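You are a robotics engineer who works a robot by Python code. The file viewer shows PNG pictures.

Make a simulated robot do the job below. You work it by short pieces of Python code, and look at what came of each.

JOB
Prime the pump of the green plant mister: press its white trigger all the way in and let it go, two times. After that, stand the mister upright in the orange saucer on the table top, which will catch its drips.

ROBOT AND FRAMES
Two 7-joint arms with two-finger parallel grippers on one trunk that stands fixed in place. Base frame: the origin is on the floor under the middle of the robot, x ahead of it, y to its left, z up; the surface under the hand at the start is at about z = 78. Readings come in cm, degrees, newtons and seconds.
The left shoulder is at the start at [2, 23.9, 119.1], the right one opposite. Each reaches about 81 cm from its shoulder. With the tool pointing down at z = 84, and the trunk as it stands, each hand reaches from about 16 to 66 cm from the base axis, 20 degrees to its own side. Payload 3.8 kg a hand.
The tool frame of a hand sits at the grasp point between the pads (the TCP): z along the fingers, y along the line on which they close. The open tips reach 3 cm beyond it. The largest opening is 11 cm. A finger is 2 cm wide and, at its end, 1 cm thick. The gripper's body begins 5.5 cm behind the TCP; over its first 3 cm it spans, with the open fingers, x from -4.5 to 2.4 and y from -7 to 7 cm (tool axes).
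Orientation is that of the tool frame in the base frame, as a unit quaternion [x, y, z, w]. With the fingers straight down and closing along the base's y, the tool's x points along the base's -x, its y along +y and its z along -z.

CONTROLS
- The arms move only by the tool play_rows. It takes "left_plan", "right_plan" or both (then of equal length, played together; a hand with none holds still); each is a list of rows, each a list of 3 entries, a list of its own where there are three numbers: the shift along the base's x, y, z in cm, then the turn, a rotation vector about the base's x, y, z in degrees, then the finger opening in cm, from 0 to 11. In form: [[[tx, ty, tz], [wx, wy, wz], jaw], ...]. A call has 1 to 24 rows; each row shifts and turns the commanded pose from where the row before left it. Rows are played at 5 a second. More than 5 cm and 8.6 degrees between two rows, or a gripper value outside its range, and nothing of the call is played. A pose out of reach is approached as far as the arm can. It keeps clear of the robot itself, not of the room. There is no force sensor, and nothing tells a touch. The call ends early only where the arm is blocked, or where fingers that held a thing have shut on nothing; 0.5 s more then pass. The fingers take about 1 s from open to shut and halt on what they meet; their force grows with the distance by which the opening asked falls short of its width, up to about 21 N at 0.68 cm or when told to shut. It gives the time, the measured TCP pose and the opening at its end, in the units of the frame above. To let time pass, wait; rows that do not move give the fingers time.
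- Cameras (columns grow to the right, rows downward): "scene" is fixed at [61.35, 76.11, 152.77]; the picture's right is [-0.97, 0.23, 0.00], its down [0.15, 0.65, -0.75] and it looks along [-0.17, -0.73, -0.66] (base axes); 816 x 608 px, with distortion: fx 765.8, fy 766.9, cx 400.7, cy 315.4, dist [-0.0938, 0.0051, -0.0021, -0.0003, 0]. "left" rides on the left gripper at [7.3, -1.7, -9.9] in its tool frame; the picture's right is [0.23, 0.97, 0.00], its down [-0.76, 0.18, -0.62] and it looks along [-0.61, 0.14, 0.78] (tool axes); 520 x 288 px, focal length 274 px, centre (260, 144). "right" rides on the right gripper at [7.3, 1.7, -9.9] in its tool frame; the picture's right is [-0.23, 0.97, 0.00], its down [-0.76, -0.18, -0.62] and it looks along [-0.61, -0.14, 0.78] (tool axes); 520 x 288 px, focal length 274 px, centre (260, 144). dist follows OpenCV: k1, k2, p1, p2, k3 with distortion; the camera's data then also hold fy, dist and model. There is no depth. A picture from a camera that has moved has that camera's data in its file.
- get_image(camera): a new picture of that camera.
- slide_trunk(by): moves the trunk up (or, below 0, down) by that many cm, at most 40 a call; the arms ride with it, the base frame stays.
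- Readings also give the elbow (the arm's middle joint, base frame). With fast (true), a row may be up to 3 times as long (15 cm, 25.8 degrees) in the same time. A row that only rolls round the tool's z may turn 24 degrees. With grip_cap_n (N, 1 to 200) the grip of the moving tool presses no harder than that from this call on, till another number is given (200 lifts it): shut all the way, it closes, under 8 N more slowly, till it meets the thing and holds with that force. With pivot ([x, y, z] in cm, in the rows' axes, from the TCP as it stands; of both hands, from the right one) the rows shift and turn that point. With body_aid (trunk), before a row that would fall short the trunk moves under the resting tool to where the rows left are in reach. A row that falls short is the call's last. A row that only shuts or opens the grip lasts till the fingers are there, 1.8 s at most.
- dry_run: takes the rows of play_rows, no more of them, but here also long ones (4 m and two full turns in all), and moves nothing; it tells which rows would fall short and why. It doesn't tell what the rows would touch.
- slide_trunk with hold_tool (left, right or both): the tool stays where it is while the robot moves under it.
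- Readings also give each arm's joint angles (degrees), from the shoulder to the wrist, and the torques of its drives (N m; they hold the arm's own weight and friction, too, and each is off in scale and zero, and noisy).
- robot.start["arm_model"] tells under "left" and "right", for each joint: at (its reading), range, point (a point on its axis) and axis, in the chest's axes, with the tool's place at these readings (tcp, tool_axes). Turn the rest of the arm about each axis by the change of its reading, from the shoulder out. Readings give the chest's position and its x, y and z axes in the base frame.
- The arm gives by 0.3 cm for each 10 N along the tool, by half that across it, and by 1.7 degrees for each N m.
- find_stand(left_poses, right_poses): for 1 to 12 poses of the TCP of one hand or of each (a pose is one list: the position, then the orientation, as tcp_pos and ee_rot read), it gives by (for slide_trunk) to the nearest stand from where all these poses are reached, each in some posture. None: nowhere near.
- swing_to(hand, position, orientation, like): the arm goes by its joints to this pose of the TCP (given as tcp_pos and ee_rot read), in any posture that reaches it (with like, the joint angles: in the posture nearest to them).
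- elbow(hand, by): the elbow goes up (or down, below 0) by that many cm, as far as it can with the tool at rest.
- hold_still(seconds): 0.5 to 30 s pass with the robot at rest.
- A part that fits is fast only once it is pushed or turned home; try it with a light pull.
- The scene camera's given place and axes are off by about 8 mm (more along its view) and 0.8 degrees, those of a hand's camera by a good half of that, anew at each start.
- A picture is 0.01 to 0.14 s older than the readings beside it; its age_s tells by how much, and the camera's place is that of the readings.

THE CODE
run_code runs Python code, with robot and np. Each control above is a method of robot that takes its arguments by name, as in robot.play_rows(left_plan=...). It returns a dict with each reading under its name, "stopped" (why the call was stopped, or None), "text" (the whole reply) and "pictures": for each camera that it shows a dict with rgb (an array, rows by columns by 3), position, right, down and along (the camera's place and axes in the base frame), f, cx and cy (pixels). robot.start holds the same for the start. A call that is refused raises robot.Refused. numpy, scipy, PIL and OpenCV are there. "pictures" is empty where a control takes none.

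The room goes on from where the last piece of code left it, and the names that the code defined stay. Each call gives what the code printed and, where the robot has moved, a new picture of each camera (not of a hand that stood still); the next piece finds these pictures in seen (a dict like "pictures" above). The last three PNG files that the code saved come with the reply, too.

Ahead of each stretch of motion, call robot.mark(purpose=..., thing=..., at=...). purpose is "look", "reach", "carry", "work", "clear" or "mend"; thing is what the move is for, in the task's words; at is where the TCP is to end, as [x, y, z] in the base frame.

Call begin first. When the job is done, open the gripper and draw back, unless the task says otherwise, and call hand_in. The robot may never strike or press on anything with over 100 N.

Request:
begin()

```text
The code runs in /workdir/runs/start0.
time: 0.0
left_tcp_pos: [29.32, 38.88, 104.47]
left_ee_rot: [0.0, 1.0, -0.001, 0.0]
left_opening: 11.02
left_joint angles: [17.2, 84.8, -5.2, 130.4, 94.0, -102.4, 41.9]
left_joint torques: [6.35, 9.93, 5.16, 0.31, 0.07, 0.04, -0.08]
left_elbow: [5.62, 56.13, 117.02]
right_tcp_pos: [41.72, 6.35, 109.19]
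right_ee_rot: [-0.001, 1.0, 0.0, 0.0]
right_opening: 10.98
right_joint angles: [91.2, 1.0, -75.1, 81.9, -90.9, 104.9, -99.0]
right_joint torques: [15.61, 0.35, 6.23, -0.06, 0.05, 0.11, -0.1]
right_elbow: [34.02, -21.94, 120.57]
trunk travel left (down, up): [-28.7, 28.3]
chest position: [0.05, 0.05, 119.07]
chest axes: [[1.0, 0.0004, 0.0], [-0.0004, 1.0, 0.0], [0.0, 0.0, 1.0]]
at 0 s; pictures: scene, right, left
```

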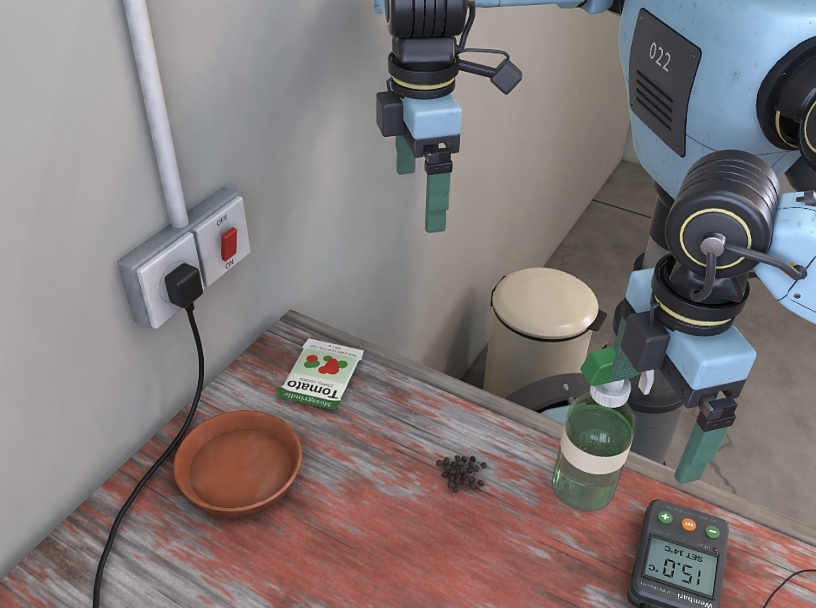

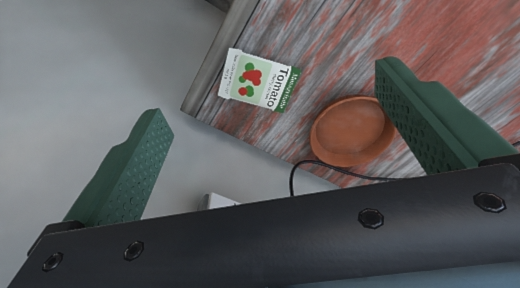

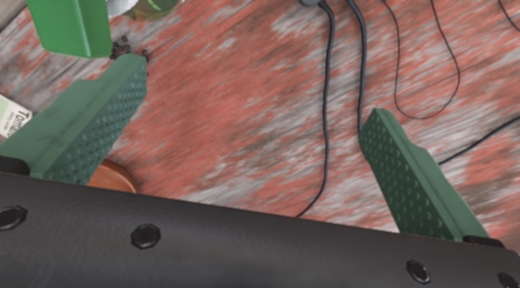

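```python
from PIL import Image
import cv2
s=robot.start
print(s.keys())
for k,p in s['pictures'].items():
    print(k,{a:(b if a!='rgb' else b.shape) for a,b in p.items()})
print(s['arm_model'])
im=Image.fromarray(s['pictures']['scene']['rgb'])
im.crop((520,300,720,530)).resize((1000,1150),Image.LANCZOS).save('a.png')
Image.fromarray(s['pictures']['left']['rgb']).resize((1560,864),Image.LANCZOS).save('b.png')
Image.fromarray(s['pictures']['right']['rgb']).resize((1560,864),Image.LANCZOS).save('c.png')
```

```text
dict_keys(['stopped', 'text', 'time', 'left_tcp_pos', 'left_ee_rot', 'left_opening', 'left_joint angles', 'left_joint torques', 'left_elbow', 'right_tcp_pos', 'right_ee_rot', 'right_opening', 'right_joint angles', 'right_joint torques', 'right_elbow', 'trunk travel left (down, up)', 'chest position', 'chest axes', 'pictures', 'arm_model'])
scene {'position': array([ 61.35,  76.11, 152.77]), 'right': array([-0.9738,  0.2275,  0.    ]), 'down': array([ 0.1509,  0.6457, -0.7485]), 'along': array([-0.1703, -0.7289, -0.6631]), 'f': 765.8, 'cx': 400.7, 'cy': 315.4, 'fy': 766.9, 'dist': array([-0.0938,  0.0051, -0.0021, -0.0003,  0.    ]), 'model': 'radial', 'age_s': 0.073, 'rgb': (608, 816, 3)}
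right {'position': array([ 34.41,   8.12, 118.94]), 'right': array([ 0.2259,  0.9741, -0.0015]), 'down': array([ 0.7615, -0.1757,  0.624 ]), 'along': array([ 0.6075, -0.142 , -0.7815]), 'f': 273.6, 'cx': 260.0, 'cy': 144.0, 'age_s': 0.027, 'rgb': (288, 520, 3)}
left {'position': array([ 22.04,  37.12, 114.36]), 'right': array([-0.2289,  0.9734, -0.0012]), 'down': array([0.7601, 0.1795, 0.6244]), 'along': array([ 0.6081,  0.1419, -0.7811]), 'f': 273.6, 'cx': 260.0, 'cy': 144.0, 'age_s': 0.043, 'rgb': (288, 520, 3)}
{'left': {'at': [17.17, 84.77, -5.2, 130.35, 93.99, -102.41, 41.87], 'range': [[-66.0, 170.0], [-23.0, 147.0], [-147.0, 147.0], [2.0, 144.0], [-164.0, 164.0], [-115.0, 115.0], [-172.0, 172.0]], 'point': [[2.0, 16.98, 0.0], [2.0, 23.88, 0.0], [2.26, 33.51, -0.84], [5.76, 55.96, -2.19], [14.63, 51.99, 0.05], [29.36, 38.81, 4.4], [29.36, 38.81, -1.1]], 'axis': [[0.0, -1.0, 0.0], [0.9554, 0.0, 0.2952], [-0.0269, -0.9958, 0.0871], [0.2061, -0.0908, -0.9743], [-0.728, 0.6511, -0.2147], [-0.6666, -0.7454, -0.0002], [0.0, -0.0002, 1.0]], 'slides': [False, False, False, False, False, False, False], 'tcp': [29.36, 38.82, -14.6], 'tool_axes': [[-1.0, -0.0011, 0.0], [-0.0011, 1.0, 0.0002], [0.0, 0.0002, -1.0]]}, 'right': {'at': [91.18, 0.97, -75.1, 81.94, -90.93, 104.95, -99.01], 'range': [[-66.0, 170.0], [-23.0, 147.0], [-147.0, 147.0], [2.0, 144.0], [-164.0, 164.0], [-115.0, 115.0], [-172.0, 172.0]], 'point': [[2.0, -16.98, 0.0], [2.0, -23.88, 0.0], [11.67, -24.04, 0.2], [34.26, -21.57, 1.43], [38.62, -12.93, 3.83], [41.68, 6.38, 9.05], [41.68, 6.38, 3.55]], 'axis': [[0.0, -1.0, 0.0], [0.0206, 0.0, -0.9998], [0.9996, -0.0169, 0.0206], [-0.0243, -0.2571, 0.9661], [0.1511, 0.9543, 0.2578], [-0.9877, 0.1563, 0.0001], [-0.0001, -0.0001, -1.0]], 'slides': [False, False, False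, False, False, False, False], 'tcp': [41.68, 6.38, -9.95], 'tool_axes': [[-1.0, -0.0003, 0.0001], [-0.0003, 1.0, -0.0001], [-0.0001, -0.0001, -1.0]]}}
at 0 s; pictures: a.png, b.png, c.png
```

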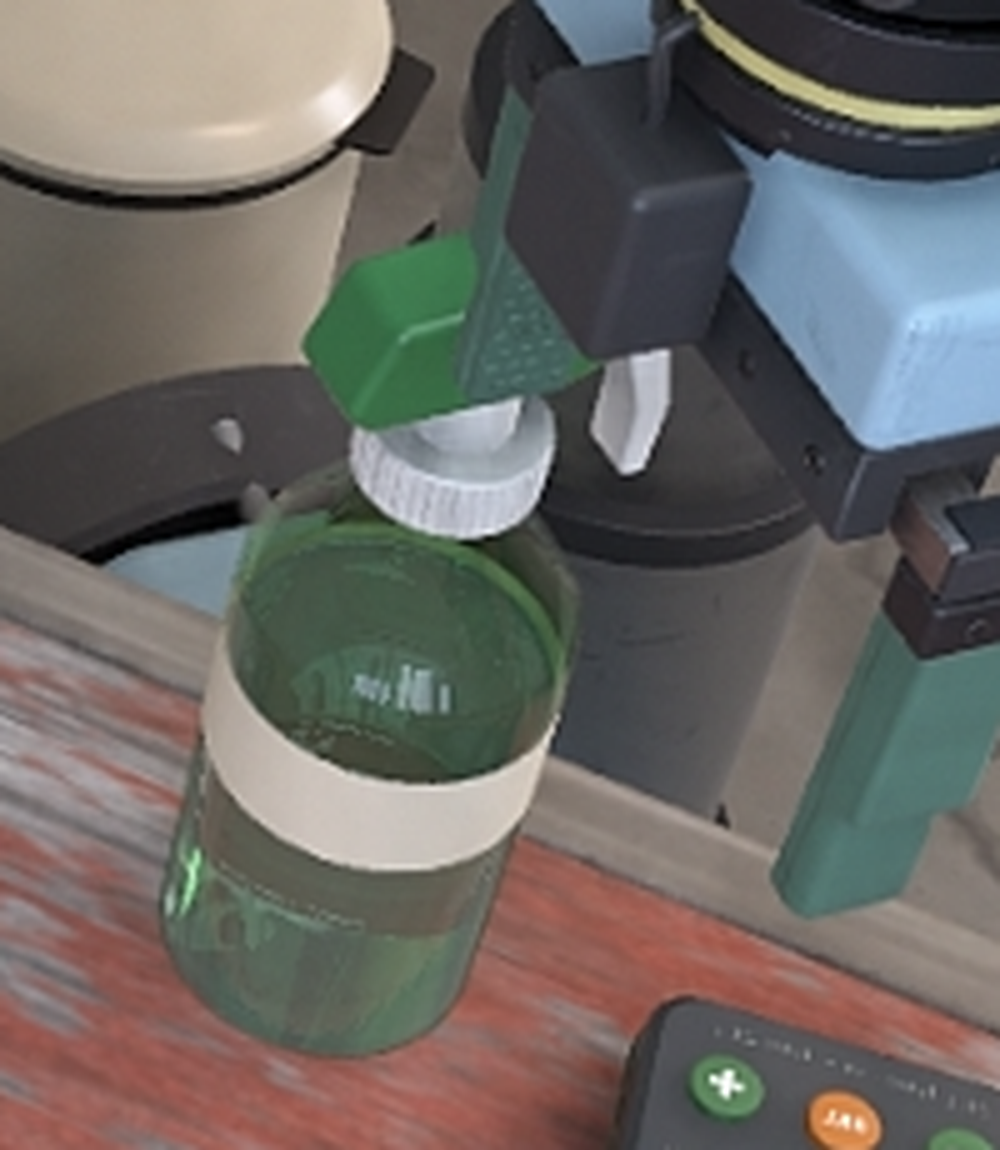

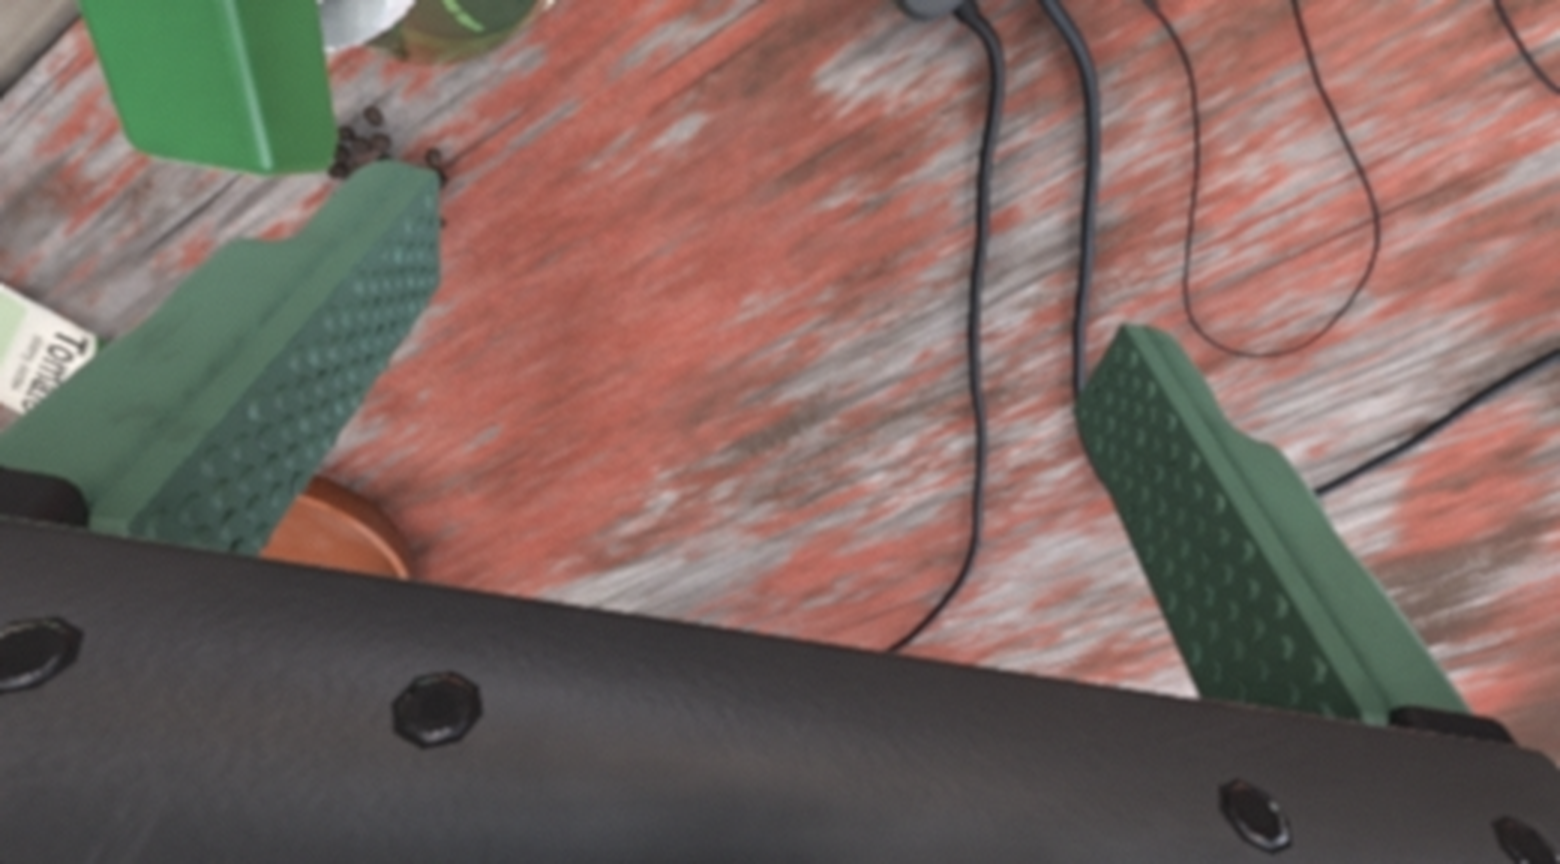

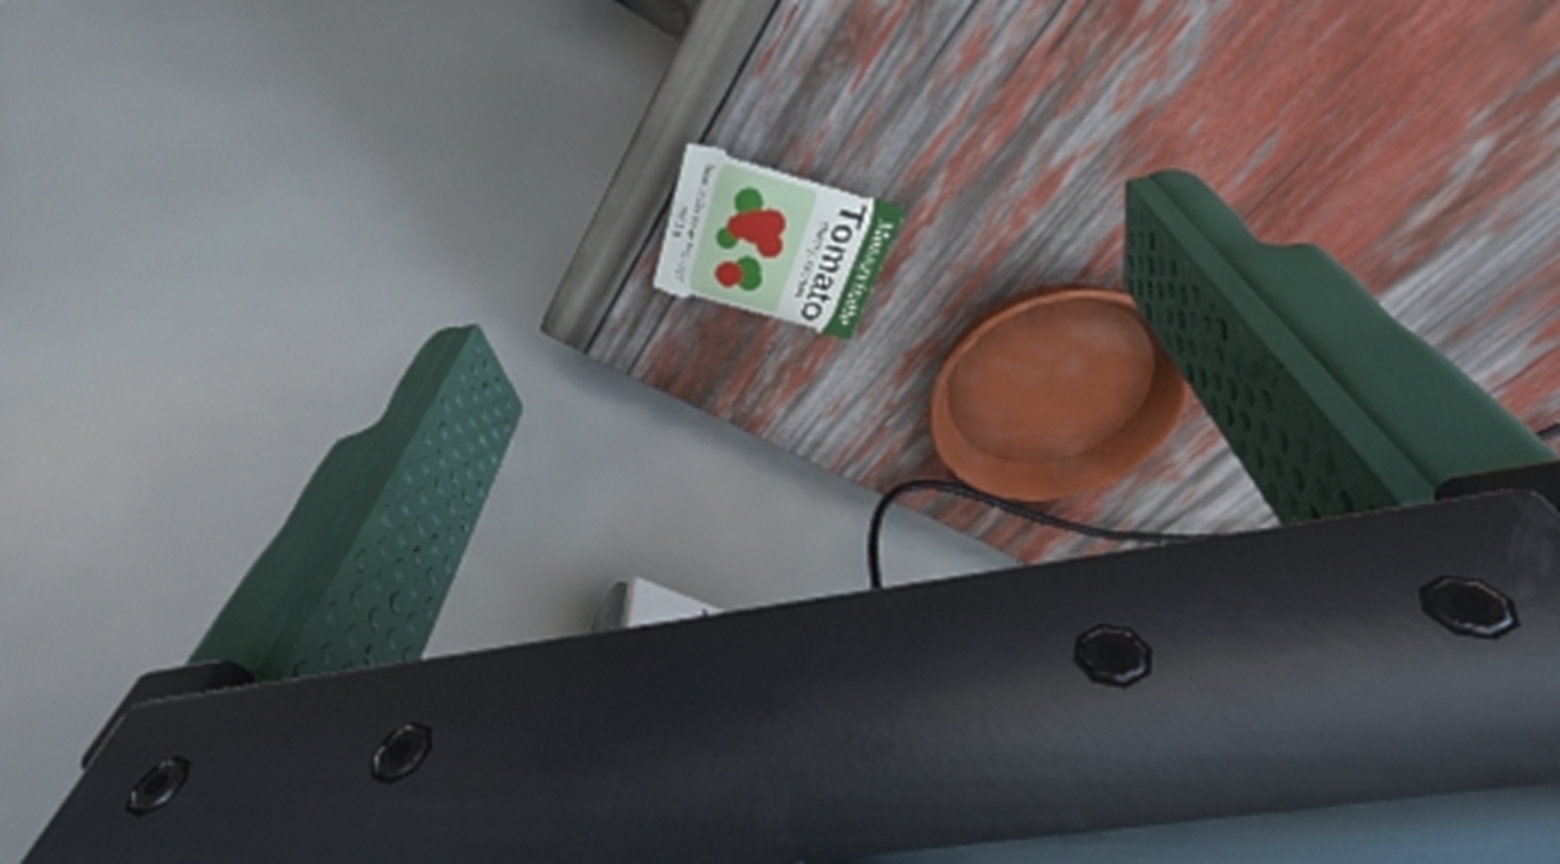

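```python
from scipy.spatial.transform import Rotation as R
from scipy.optimize import least_squares
def K_(p): return np.array([[p['f'],0,p['cx']],[0,p.get('fy',p['f']),p['cy']],[0,0,1.]])
def ray(p,u,v):
    d=p.get('dist',None)
    if d is not None:
        x,y=cv2.undistortPoints(np.array([[[u,v]]],float),K_(p),np.array(d,float))[0,0]
    else:
        x=(u-p['cx'])/p['f'];y=(v-p['cy'])/p['f']
    r=x*np.array(p['right'])+y*np.array(p['down'])+np.array(p['along'])
    return np.array(p['position'],float),r/np.linalg.norm(r)
def onz(p,u,v,z):
    o,r=ray(p,u,v);return o+r*(z-o[2])/r[2]
def proj(p,P):
    P=np.atleast_2d(np.array(P,float))-p['position']
    c=np.stack([P@p['right'],P@p['down'],P@p['along']],1)
    d=p.get('dist',None)
    if d is None:d=np.zeros(5)
    return cv2.projectPoints(c,np.zeros(3),np.zeros(3),K_(p),np.array(d,float))[0][:,0]
def tri(*obs):
    A=np.zeros((3,3));b=np.zeros(3);rs=[]
    for p,u,v in obs:
        o,r=ray(p,u,v);M=np.eye(3)-np.outer(r,r);A+=M;b+=M@o;rs.append((o,r))
    X=np.linalg.solve(A,b)
    return X,[np.linalg.norm(np.cross(X-o,r)) for o,r in rs]
np.set_printoptions(precision=2,suppress=True)
S0=s['pictures']['scene'];L0=s['pictures']['left'];R0=s['pictures']['right']
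print('table corner',tri((S0,290,310),(R0,181,109.5)))
print('packet corner',tri((S0,363,350),(R0,229,48)),tri((S0,306,338),(R0,218,95.5)),tri((S0,336,409),(R0,301,68)),tri((S0,278,398),(R0,283,113)))
for n,(u,v) in dict(corner=(290,310),edge=(816,525),wall=(0,580),saucer=(239,468),seeds=(461,472),bottle=(584,486),thermo=(680,560)).items():
    print(n,onz(S0,u,v,78))
print('head rear',tri((S0,592,386),(L0,111,57)),tri((S0,581,369),(L0,43,50)),tri((S0,600,367),(L0,89,57)))
im.crop((150,380,330,540)).resize((1080,960),Image.LANCZOS).save('a.png')
```

```text
table corner (array([ 57.37, -12.48,  76.  ]), [np.float64(0.7186333944870775), np.float64(0.7186333944870854)])
packet corner (array([48.24, -0.25, 77.29]), [np.float64(0.789521641532693), np.float64(0.7895216415326984)]) (array([55.79, -4.66, 76.98]), [np.float64(0.8230158794118306), np.float64(0.8230158794118259)]) (array([53.81, 10.05, 77.56]), [np.float64(0.8018566144361581), np.float64(0.8018566144361686)]) (array([61.3 ,  5.92, 77.23]), [np.float64(0.4451805780104269), np.float64(0.44518057801041905)])
corner [ 57.9  -10.99  78.  ]
edge [ 3.64 40.57 78.  ]
wall [94.6  26.41 78.  ]
saucer [67.55 16.58 78.  ]
seeds [41.54 23.18 78.  ]
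bottle [27.9  28.61 78.  ]
thermo [21.42 40.51 78.  ]
head rear (array([30.74, 29.3 , 96.89]), [np.float64(0.12299175588722515), np.float64(0.12299175588723128)]) (array([30.83, 26.1 , 97.11]), [np.float64(0.8085106269643155), np.float64(0.8085106269643243)]) (array([30.04, 28.92, 98.95]), [np.float64(0.037630851496516377), np.float64(0.037630851496516654)])
at 0 s; pictures: a.png
```

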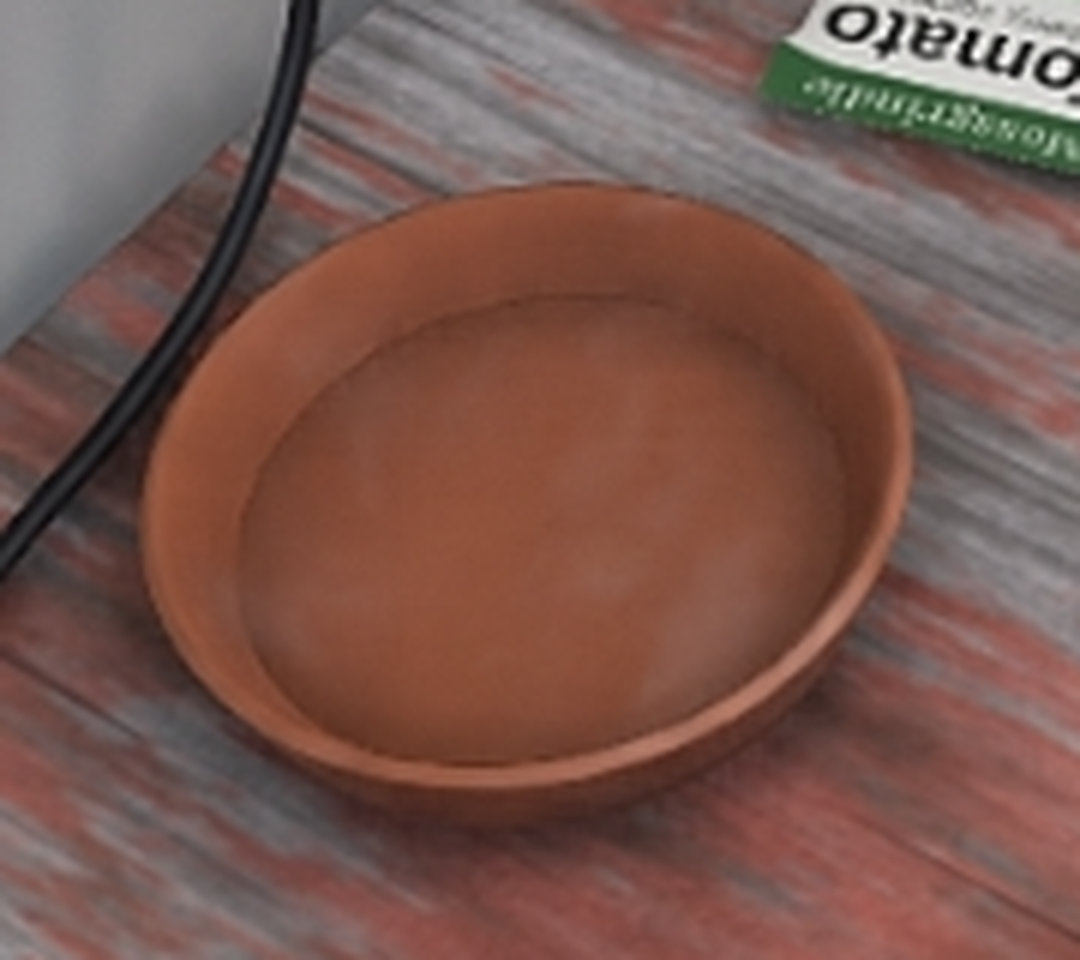

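```python
c=lambda x,y:(520+x/5,300+y/5)
a=onz(S0,*c(362,429),96.9);b=onz(S0,*c(560,385),96.9);print(a,b,np.degrees(np.arctan2(*(b-a)[[1,0]])))
a=onz(S0,*c(400,335),98.95);b=onz(S0,*c(465,318),98.95);print(a,b,np.degrees(np.arctan2(*(b-a)[[1,0]])))
a=onz(L0,265/3,168/3,98.95);b=onz(L0,224/3,0,98.95);print(a,b,np.degrees(np.arctan2(*(b-a)[[1,0]])))
a=onz(L0,128/3,145/3,98.95);b=onz(L0,82/3,0,98.95);print(a,b,np.degrees(np.arctan2(*(b-a)[[1,0]])))
for z in (92,93,94,95,96): print(z,'collar top c',onz(S0,*c(455,430),z),'trigger tip',onz(S0,*c(615,455),z))
# saucer rim
e=lambda x,y:(150+x/6,380+y/6)
rim=[e(*q) for q in [(140,530),(180,390),(300,265),(450,198),(590,181),(750,215),(870,315),(913,440),(880,570),(780,695),(640,765),(480,790),(320,765),(195,670)]]
def circ(P):
    P=np.array(P)[:,:2];A=np.c_[2*P,np.ones(len(P))];x=np.linalg.lstsq(A,(P**2).sum(1),rcond=None)[0];r=np.sqrt(x[2]+x[0]**2+x[1]**2);return x[:2],r,np.std(np.linalg.norm(P-x[:2],axis=1))
rimR=[(x/3,y/3) for x,y in [(930,405),(945,355),(990,310),(1060,286),(1120,290),(1186,395),(1160,445),(1110,483),(1040,501),(980,489),(942,455)]]
for z in (79,80,81,82): print(z,circ([onz(S0,*q,z) for q in rim]),circ([onz(R0,*q,z) for q in rimR]))
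AM=s['arm_model']
def fk(h,q,chest=np.array(s['chest position'])):
    m=AM[h];T=np.eye(4);pts=[]
    for i in range(7):
        p=np.array(m['point'][i]);ax=np.array(m['axis'][i]);Rm=R.from_rotvec(ax/np.linalg.norm(ax)*np.radians(q[i]-m['at'][i])).as_matrix()
        pts.append((T@np.r_[p,1])[:3]+chest)
        A=np.eye(4);A[:3,:3]=Rm;A[:3,3]=p-Rm@p;T=T@A
    return (T@np.r_[m['tcp'],1])[:3]+chest,T[:3,:3]@np.array(m['tool_axes']).T,np.array(pts)
def ori(yaw,pitch):
    y,p=np.radians([yaw,pitch]);z=np.array([np.cos(y)*np.cos(p),np.sin(y)*np.cos(p),-np.sin(p)]);x=np.array([np.cos(y)*np.sin(p),np.sin(y)*np.sin(p),np.cos(p)])
    return R.from_matrix(np.c_[x,np.cross(z,x),z])
print(ori(0,90).as_quat())
# wall socket
for q in [(185,285),(192,310),(200,370),(185,430),(150,480),(110,540)]:
    o,r=ray(S0,*q);n=np.array([-0.714,0.70,0]);
    print(q,[o+r*((d+n@np.array([57.9,-11,0])-n@o)/(n@r)) for d in (4,6,8)])
```

```text
[30.69 29.45 96.9 ] [26.23 29.27 96.9 ] -177.70161173459417
[30.04 28.97 98.95] [28.56 28.83 98.95] -174.7808422186899
[30.01 28.85 98.95] [27.09 28.62 98.95] -175.42841835565346
[30.13 26.41 98.95] [27.64 26.27 98.95] -176.9255053069452
92 collar top c [26.02 25.87 92.  ] trigger tip [22.9  27.39 92.  ]
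93 collar top c [26.6  26.69 93.  ] trigger tip [23.54 28.19 93.  ]
94 collar top c [27.18 27.52 94.  ] trigger tip [24.17 28.99 94.  ]
95 collar top c [27.76 28.35 95.  ] trigger tip [24.8  29.79 95.  ]
96 collar top c [28.34 29.17 96.  ] trigger tip [25.43 30.6  96.  ]
79 (array([67.45, 15.87]), np.float64(7.727413184275385), np.float64(0.056116946885395036)) (array([67.02, 17.72]), np.float64(7.9325889340467475), np.float64(0.19224262613764131))
80 (array([67.37, 16.69]), np.float64(7.622663107221608), np.float64(0.055356245422935435)) (array([66.2 , 17.48]), np.float64(7.733976291732179), np.float64(0.18742934055582783))
81 (array([67.28, 17.51]), np.float64(7.517913030167512), np.float64(0.05459554396047437)) (array([65.38, 17.24]), np.float64(7.535363649417485), np.float64(0.18261605497401315))
82 (array([67.2 , 18.32]), np.float64(7.4131629531132575), np.float64(0.053834842498016636)) (array([64.57, 17.  ]), np.float64(7.336751007102805), np.float64(0.1778027693921996))
[1. 0. 0. 0.]
(185, 285) [array([69.8 ,  6.86, 99.22]), array([ 69.49,   9.4 , 101.19]), array([ 69.18,  11.94, 103.15])]
(192, 310) [array([69.7 ,  6.75, 95.43]), array([69.4 ,  9.3 , 97.53]), array([69.09, 11.84, 99.64])]
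(200, 370) [array([70.37,  7.44, 86.47]), array([70.04,  9.96, 88.9 ]), array([69.71, 12.48, 91.33])]
(185, 430) [array([73.53, 10.66, 79.78]), array([73.09, 13.06, 82.45]), array([72.64, 15.46, 85.13])]
(150, 480) [array([78.35, 15.58, 77.37]), array([77.73, 17.8 , 80.14]), array([77.11, 20.02, 82.9 ])]
(110, 540) [array([83.73, 21.06, 74.36]), array([82.91, 23.08, 77.23]), array([82.09, 25.1 , 80.11])]
at 0 s; pictures: none, as the robot has not moved
```

```python
from scipy.spatial.transform import Slerp
st={'p':np.array(s['left_tcp_pos'],float),'r':R.from_quat(s['left_ee_rot']),'j':11.0}
def rows_to(p0,r0,j0,p1,r1,j1,step=3.0,ang=7.5,n=None):
    d=np.array(p1,float)-p0;rv=(r1*r0.inv()).as_rotvec(degrees=True)
    if n is None:n=int(max(1,np.ceil(np.linalg.norm(d)/step),np.ceil(np.linalg.norm(rv)/ang)))
    return [[list(map(float,d/n)),list(map(float,rv/n)),float(j0+(j1-j0)*(i+1)/n)] for i in range(n)]
G=ori(-86,15)
pre=np.array([24.6,38.8,98.6])
r1=rows_to(st['p'],st['r'],11,pre,G,11)
print(len(r1));print(robot.dry_run(left_plan=r1)['text'])
seq=[(pre,G),([25.5,28.5,93.5],G),([27.2,28.6,86.5],G),([27.2,28.6,93],G),([66,18,93],ori(-40,15)),([66,18,87],ori(-40,15))]
rr=[];p,r=st['p'],st['r']
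for q,g in seq:
    rr+=rows_to(p,r,11,q,g,11,n=1);p,r=np.array(q,float),g
d=robot.dry_run(left_plan=rr);print(d)
print(robot.find_stand(left_poses=[list(map(float,q))+list(map(float,g.as_quat())) for q,g in seq]))
def ik(h,p,r,q0):
    lo,hi=np.array(AM[h]['range']).T
    def f(q):
        a,b,_=fk(h,q);return np.r_[a-p,(R.from_matrix(b)*r.inv()).as_rotvec(degrees=True)*0.5,(q-q0)*0.005]
    return least_squares(f,np.clip(q0,lo+1e-3,hi-1e-3),bounds=(lo,hi)).x
q=np.array(AM['left']['at']);p,r=st['p'],st['r']
for P,g in seq:
    for row in rows_to(p,r,11,P,g,11):
        p=p+row[0];r=R.from_rotvec(row[1],degrees=True)*r;q=ik('left',p,r,q)
    print(P,q,fk('left',q)[2][[3,5]].ravel())
```

```text
16
every row is in reach
{'stopped': None, 'text': 'every row is in reach', 'every row is in reach': '', 'pictures': {}}
{'stopped': None, 'text': 'by: -20.0', 'by': -20.0, 'pictures': {}}
[24.6 38.8 98.6] [-29.7   49.77  36.19 105.28 132.54 -97.53  96.35] [ -5.53  49.67 100.96  23.33  57.11 103.52]
[25.5, 28.5, 93.5] [-26.44  42.95  20.52 115.91 121.18 -84.    97.82] [-5.66 46.66 97.34 24.23 46.81 98.42]
[27.2, 28.6, 86.5] [-20.25  39.69  11.3  103.28 116.18 -85.4   88.25] [-3.69 44.97 95.14 25.93 46.91 91.42]
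[27.2, 28.6, 93] [-22.16  43.26  17.48 112.75 120.48 -84.22  97.83] [-3.96 46.67 96.83 25.93 46.91 97.92]
[66, 18, 93] [ 35.09  16.65 -14.76  68.81  74.83 -41.18 126.06] [22.27 32.45 95.27 51.94 29.8  97.92]
[66, 18, 87] [ 34.13  12.81 -11.85  58.    82.76 -39.66 109.46] [22.16 30.49 94.56 51.94 29.8  91.92]
at 0 s; pictures: scene
```

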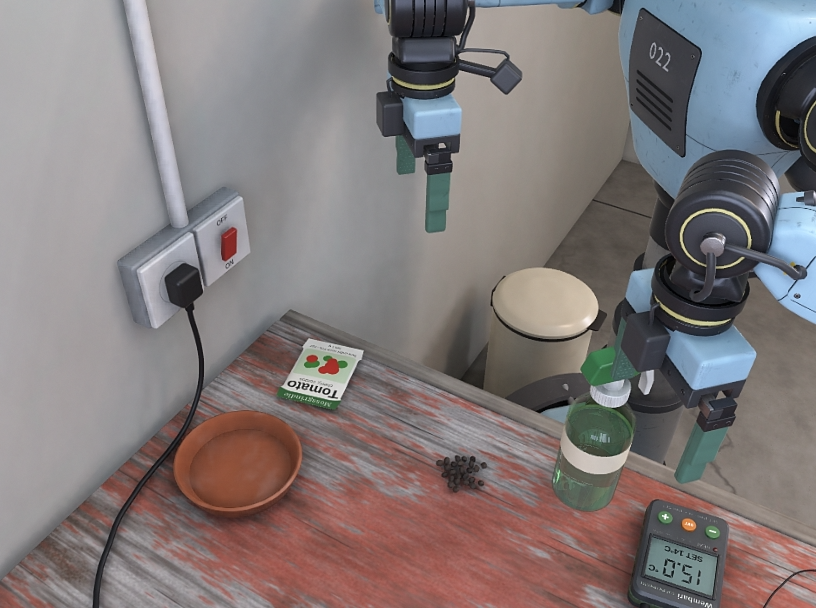

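```python
def play(rows,**k):
    out=None
    for i in range(0,len(rows),24):
        ch=rows[i:i+24]
        out=robot.play_rows(left_plan=ch,**k)
        for row in ch:
            st['p']=st['p']+np.array(row[0]);st['r']=R.from_rotvec(row[1],degrees=True)*st['r'];st['j']=row[2]
        if out['stopped']:print('STOPPED',out['stopped']);break
    print('t',out['time'],'tcp',out['left_tcp_pos'],'cmd',st['p'],'rot err',(R.from_quat(out['left_ee_rot'])*st['r'].inv()).as_rotvec(degrees=True),'open',out['left_opening'],'\n q',out['left_joint angles'],'tq',out['left_joint torques'],'elbow',out['left_elbow'])
    return out
robot.mark(purpose='reach',thing='white trigger of the green plant mister',at=[25.6,28.5,93.5])
o=play(r1)
P1={k:robot.get_image(camera=k)['pictures'][k] for k in ('scene','left')}
Image.fromarray(P1['scene']['rgb']).crop((520,300,720,530)).resize((1000,1150),Image.LANCZOS).save('a.png')
Image.fromarray(P1['left']['rgb']).resize((1560,864),Image.LANCZOS).save('b.png')
```

```text
t 4.0 tcp [24.8, 38.65, 98.55] cmd [24.6 38.8 98.6] rot err [-0.11 -0.11 -0.14] open 11.02 
 q [81.4, 102.3, -112.2, 105.1, 164.1, -75.8, 62.2] tq [2.79, 2.08, 4.94, 0.91, 0.92, -0.33, -0.11] elbow [-2.25, 55.78, 118.62]
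at 4 s; pictures: scene, left, a.png, b.png
```

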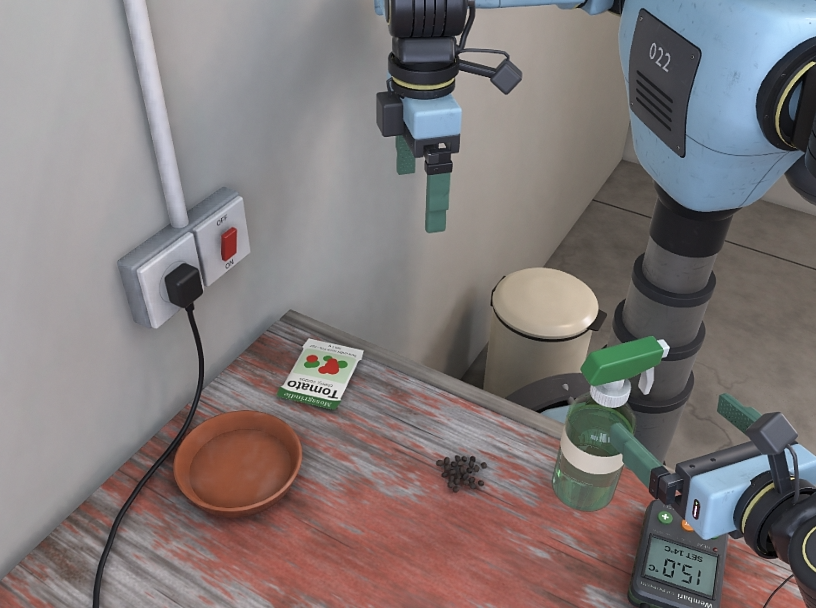

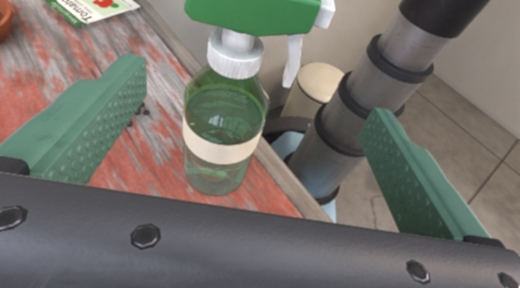

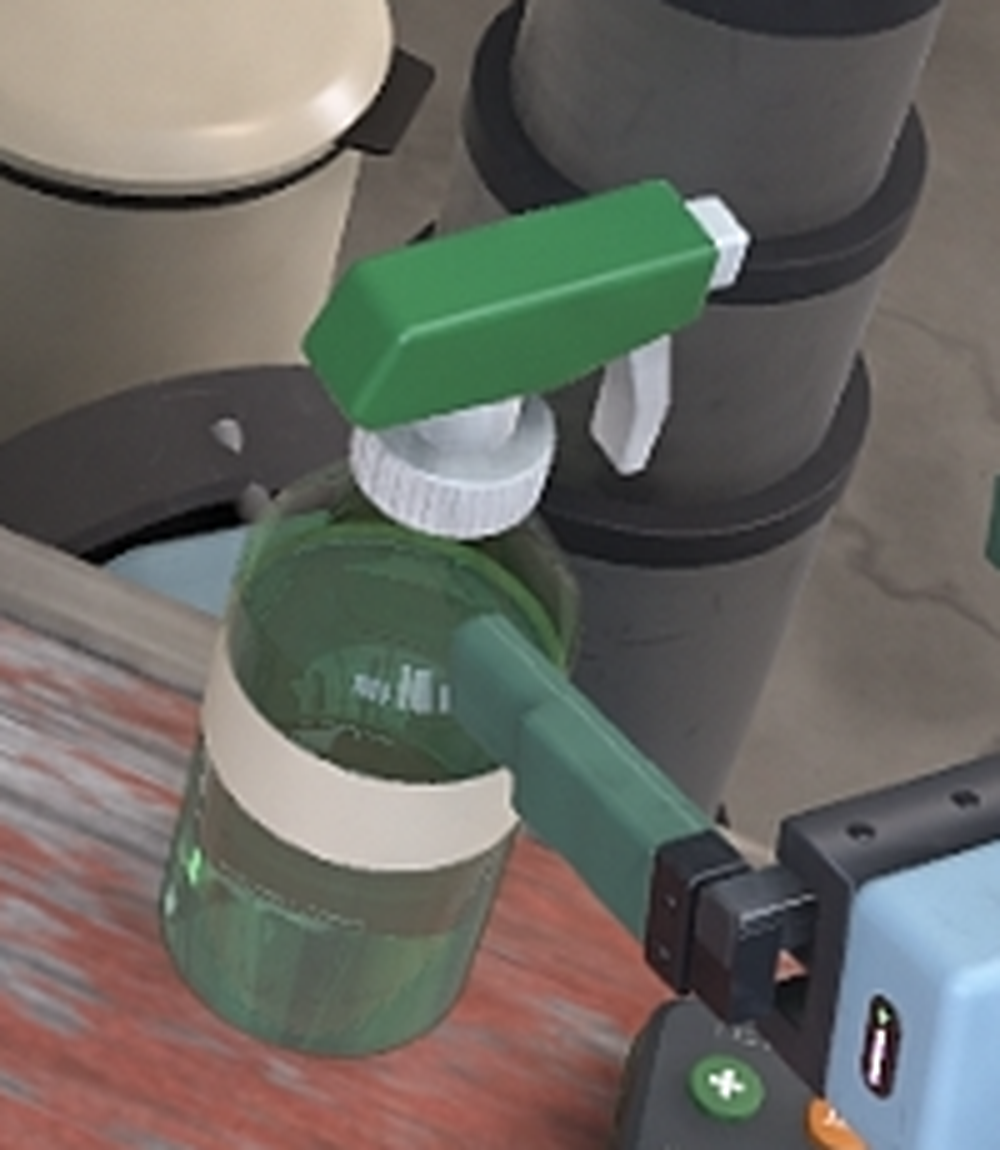

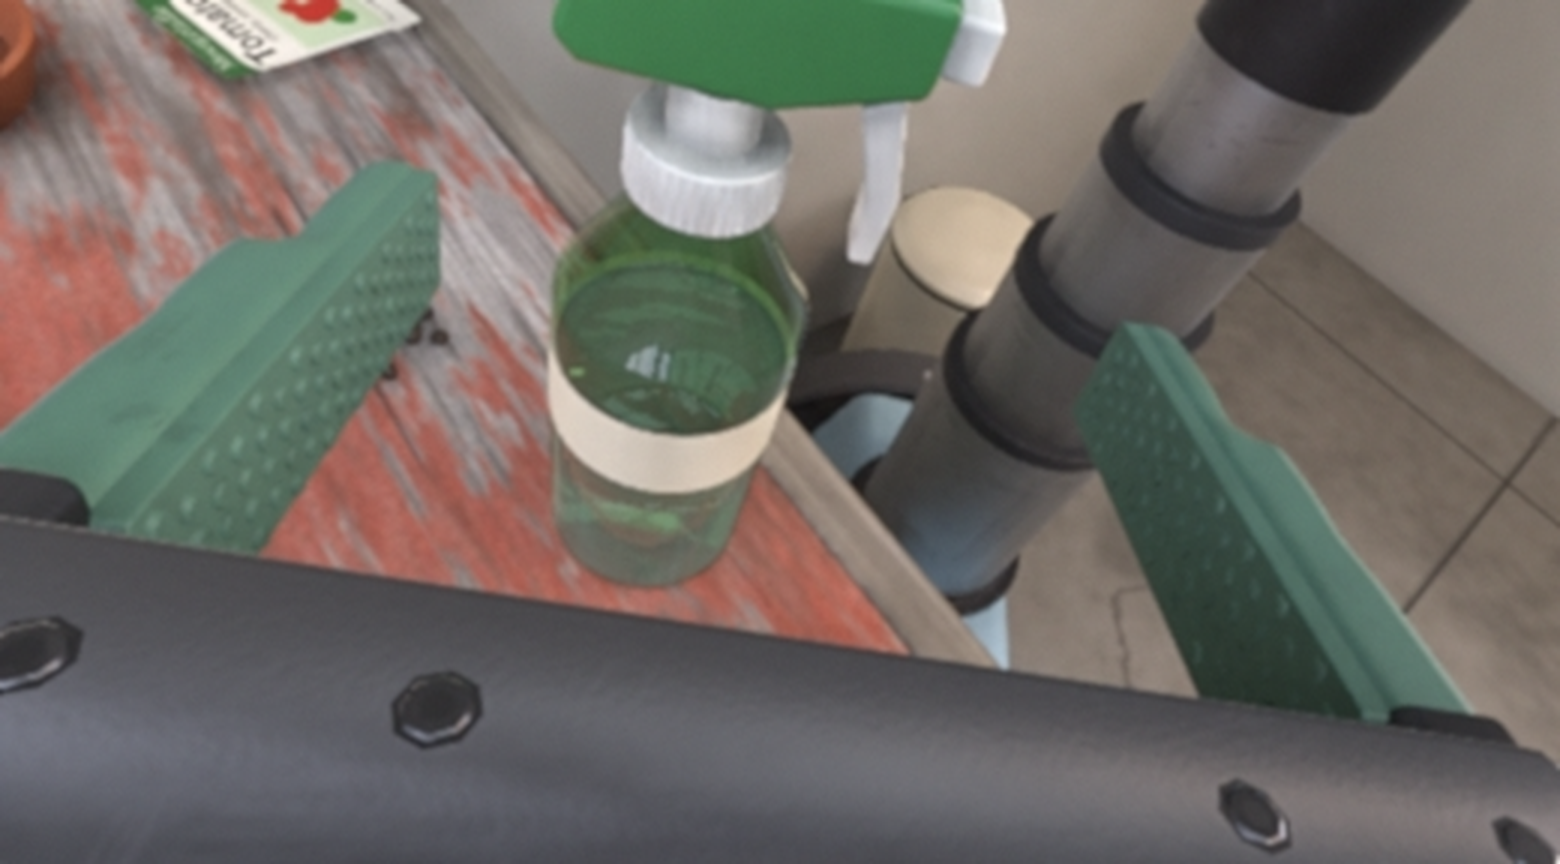

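```python
S1,L1=P1['scene'],P1['left'];o1=o
def toolpt(o,q,h='left'):return np.array(o[h+'_tcp_pos'])+R.from_quat(o[h+'_ee_rot']).apply(q)
tips=[(x,y,3) for y in (-5.5,5.5,-6.5,6.5) for x in (1,-1)]
from PIL import ImageDraw
def show(p,box,sc,pts=None,name='a.png',lines=None):
    im=Image.fromarray(p['rgb']).crop(box).resize((int((box[2]-box[0])*sc),int((box[3]-box[1])*sc)),Image.BICUBIC);d=ImageDraw.Draw(im)
    if pts is not None:
        for u,v in proj(p,pts):
            x,y=(u-box[0])*sc,(v-box[1])*sc;d.ellipse((x-3,y-3,x+3,y+3),fill='red')
    for l in lines or []:
        d.line([((u-box[0])*sc,(v-box[1])*sc) for u,v in proj(p,l)],fill='yellow')
    im.save(name)
print(proj(L1,toolpt(o,tips))*3)
show(L1,(0,0,520,288),3,toolpt(o,tips),'a.png')
show(S1,(570,320,780,500),6,toolpt(o,tips),'b.png')
show(S0,(370,130,740,500),4,np.r_[toolpt(s,tips),toolpt(s,tips,'right')],'c.png')
l=lambda x,y:(x/3,y/3)
print('trig tip near',tri((S1,*c(632,474)),(L1,*l(860,263))))
print('head front bottom near',tri((S1,*c(700,319)),(L1,*l(928,98))))
print('nozzle bottom front near',tri((S1,*c(735,284)),(L1,*l(981,86))))
print('head rear bottom',tri((S1,*c(368,430)),(L1,*l(577,58))))
print('collar top c',tri((S1,*c(456,428)),(L1,*l(709,132))))
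```

```text
[[ 467.09  190.17]
 [ 467.44  295.46]
 [1084.79  322.03]
 [1038.99  407.25]
 [ 403.67  176.63]
 [ 409.31  284.09]
 [1134.56  332.66]
 [1085.49  416.34]]
trig tip near (array([22.58, 27.78, 92.24]), [np.float64(0.3797144762010756), np.float64(0.37971447620107857)])
head front bottom near (array([22.94, 29.05, 98.34]), [np.float64(0.4893554294103325), np.float64(0.48935542941033816)])
nozzle bottom front near (array([21.91, 28.61, 98.7 ]), [np.float64(0.559423240842854), np.float64(0.5594232408428361)])
head rear bottom (array([30.58, 29.53, 97.35]), [np.float64(0.30367551752259625), np.float64(0.3036755175225874)])
collar top c (array([27.58, 28.17, 95.39]), [np.float64(0.4099187337629222), np.float64(0.4099187337629312)])
at 4 s; pictures: a.png, b.png, c.png
```

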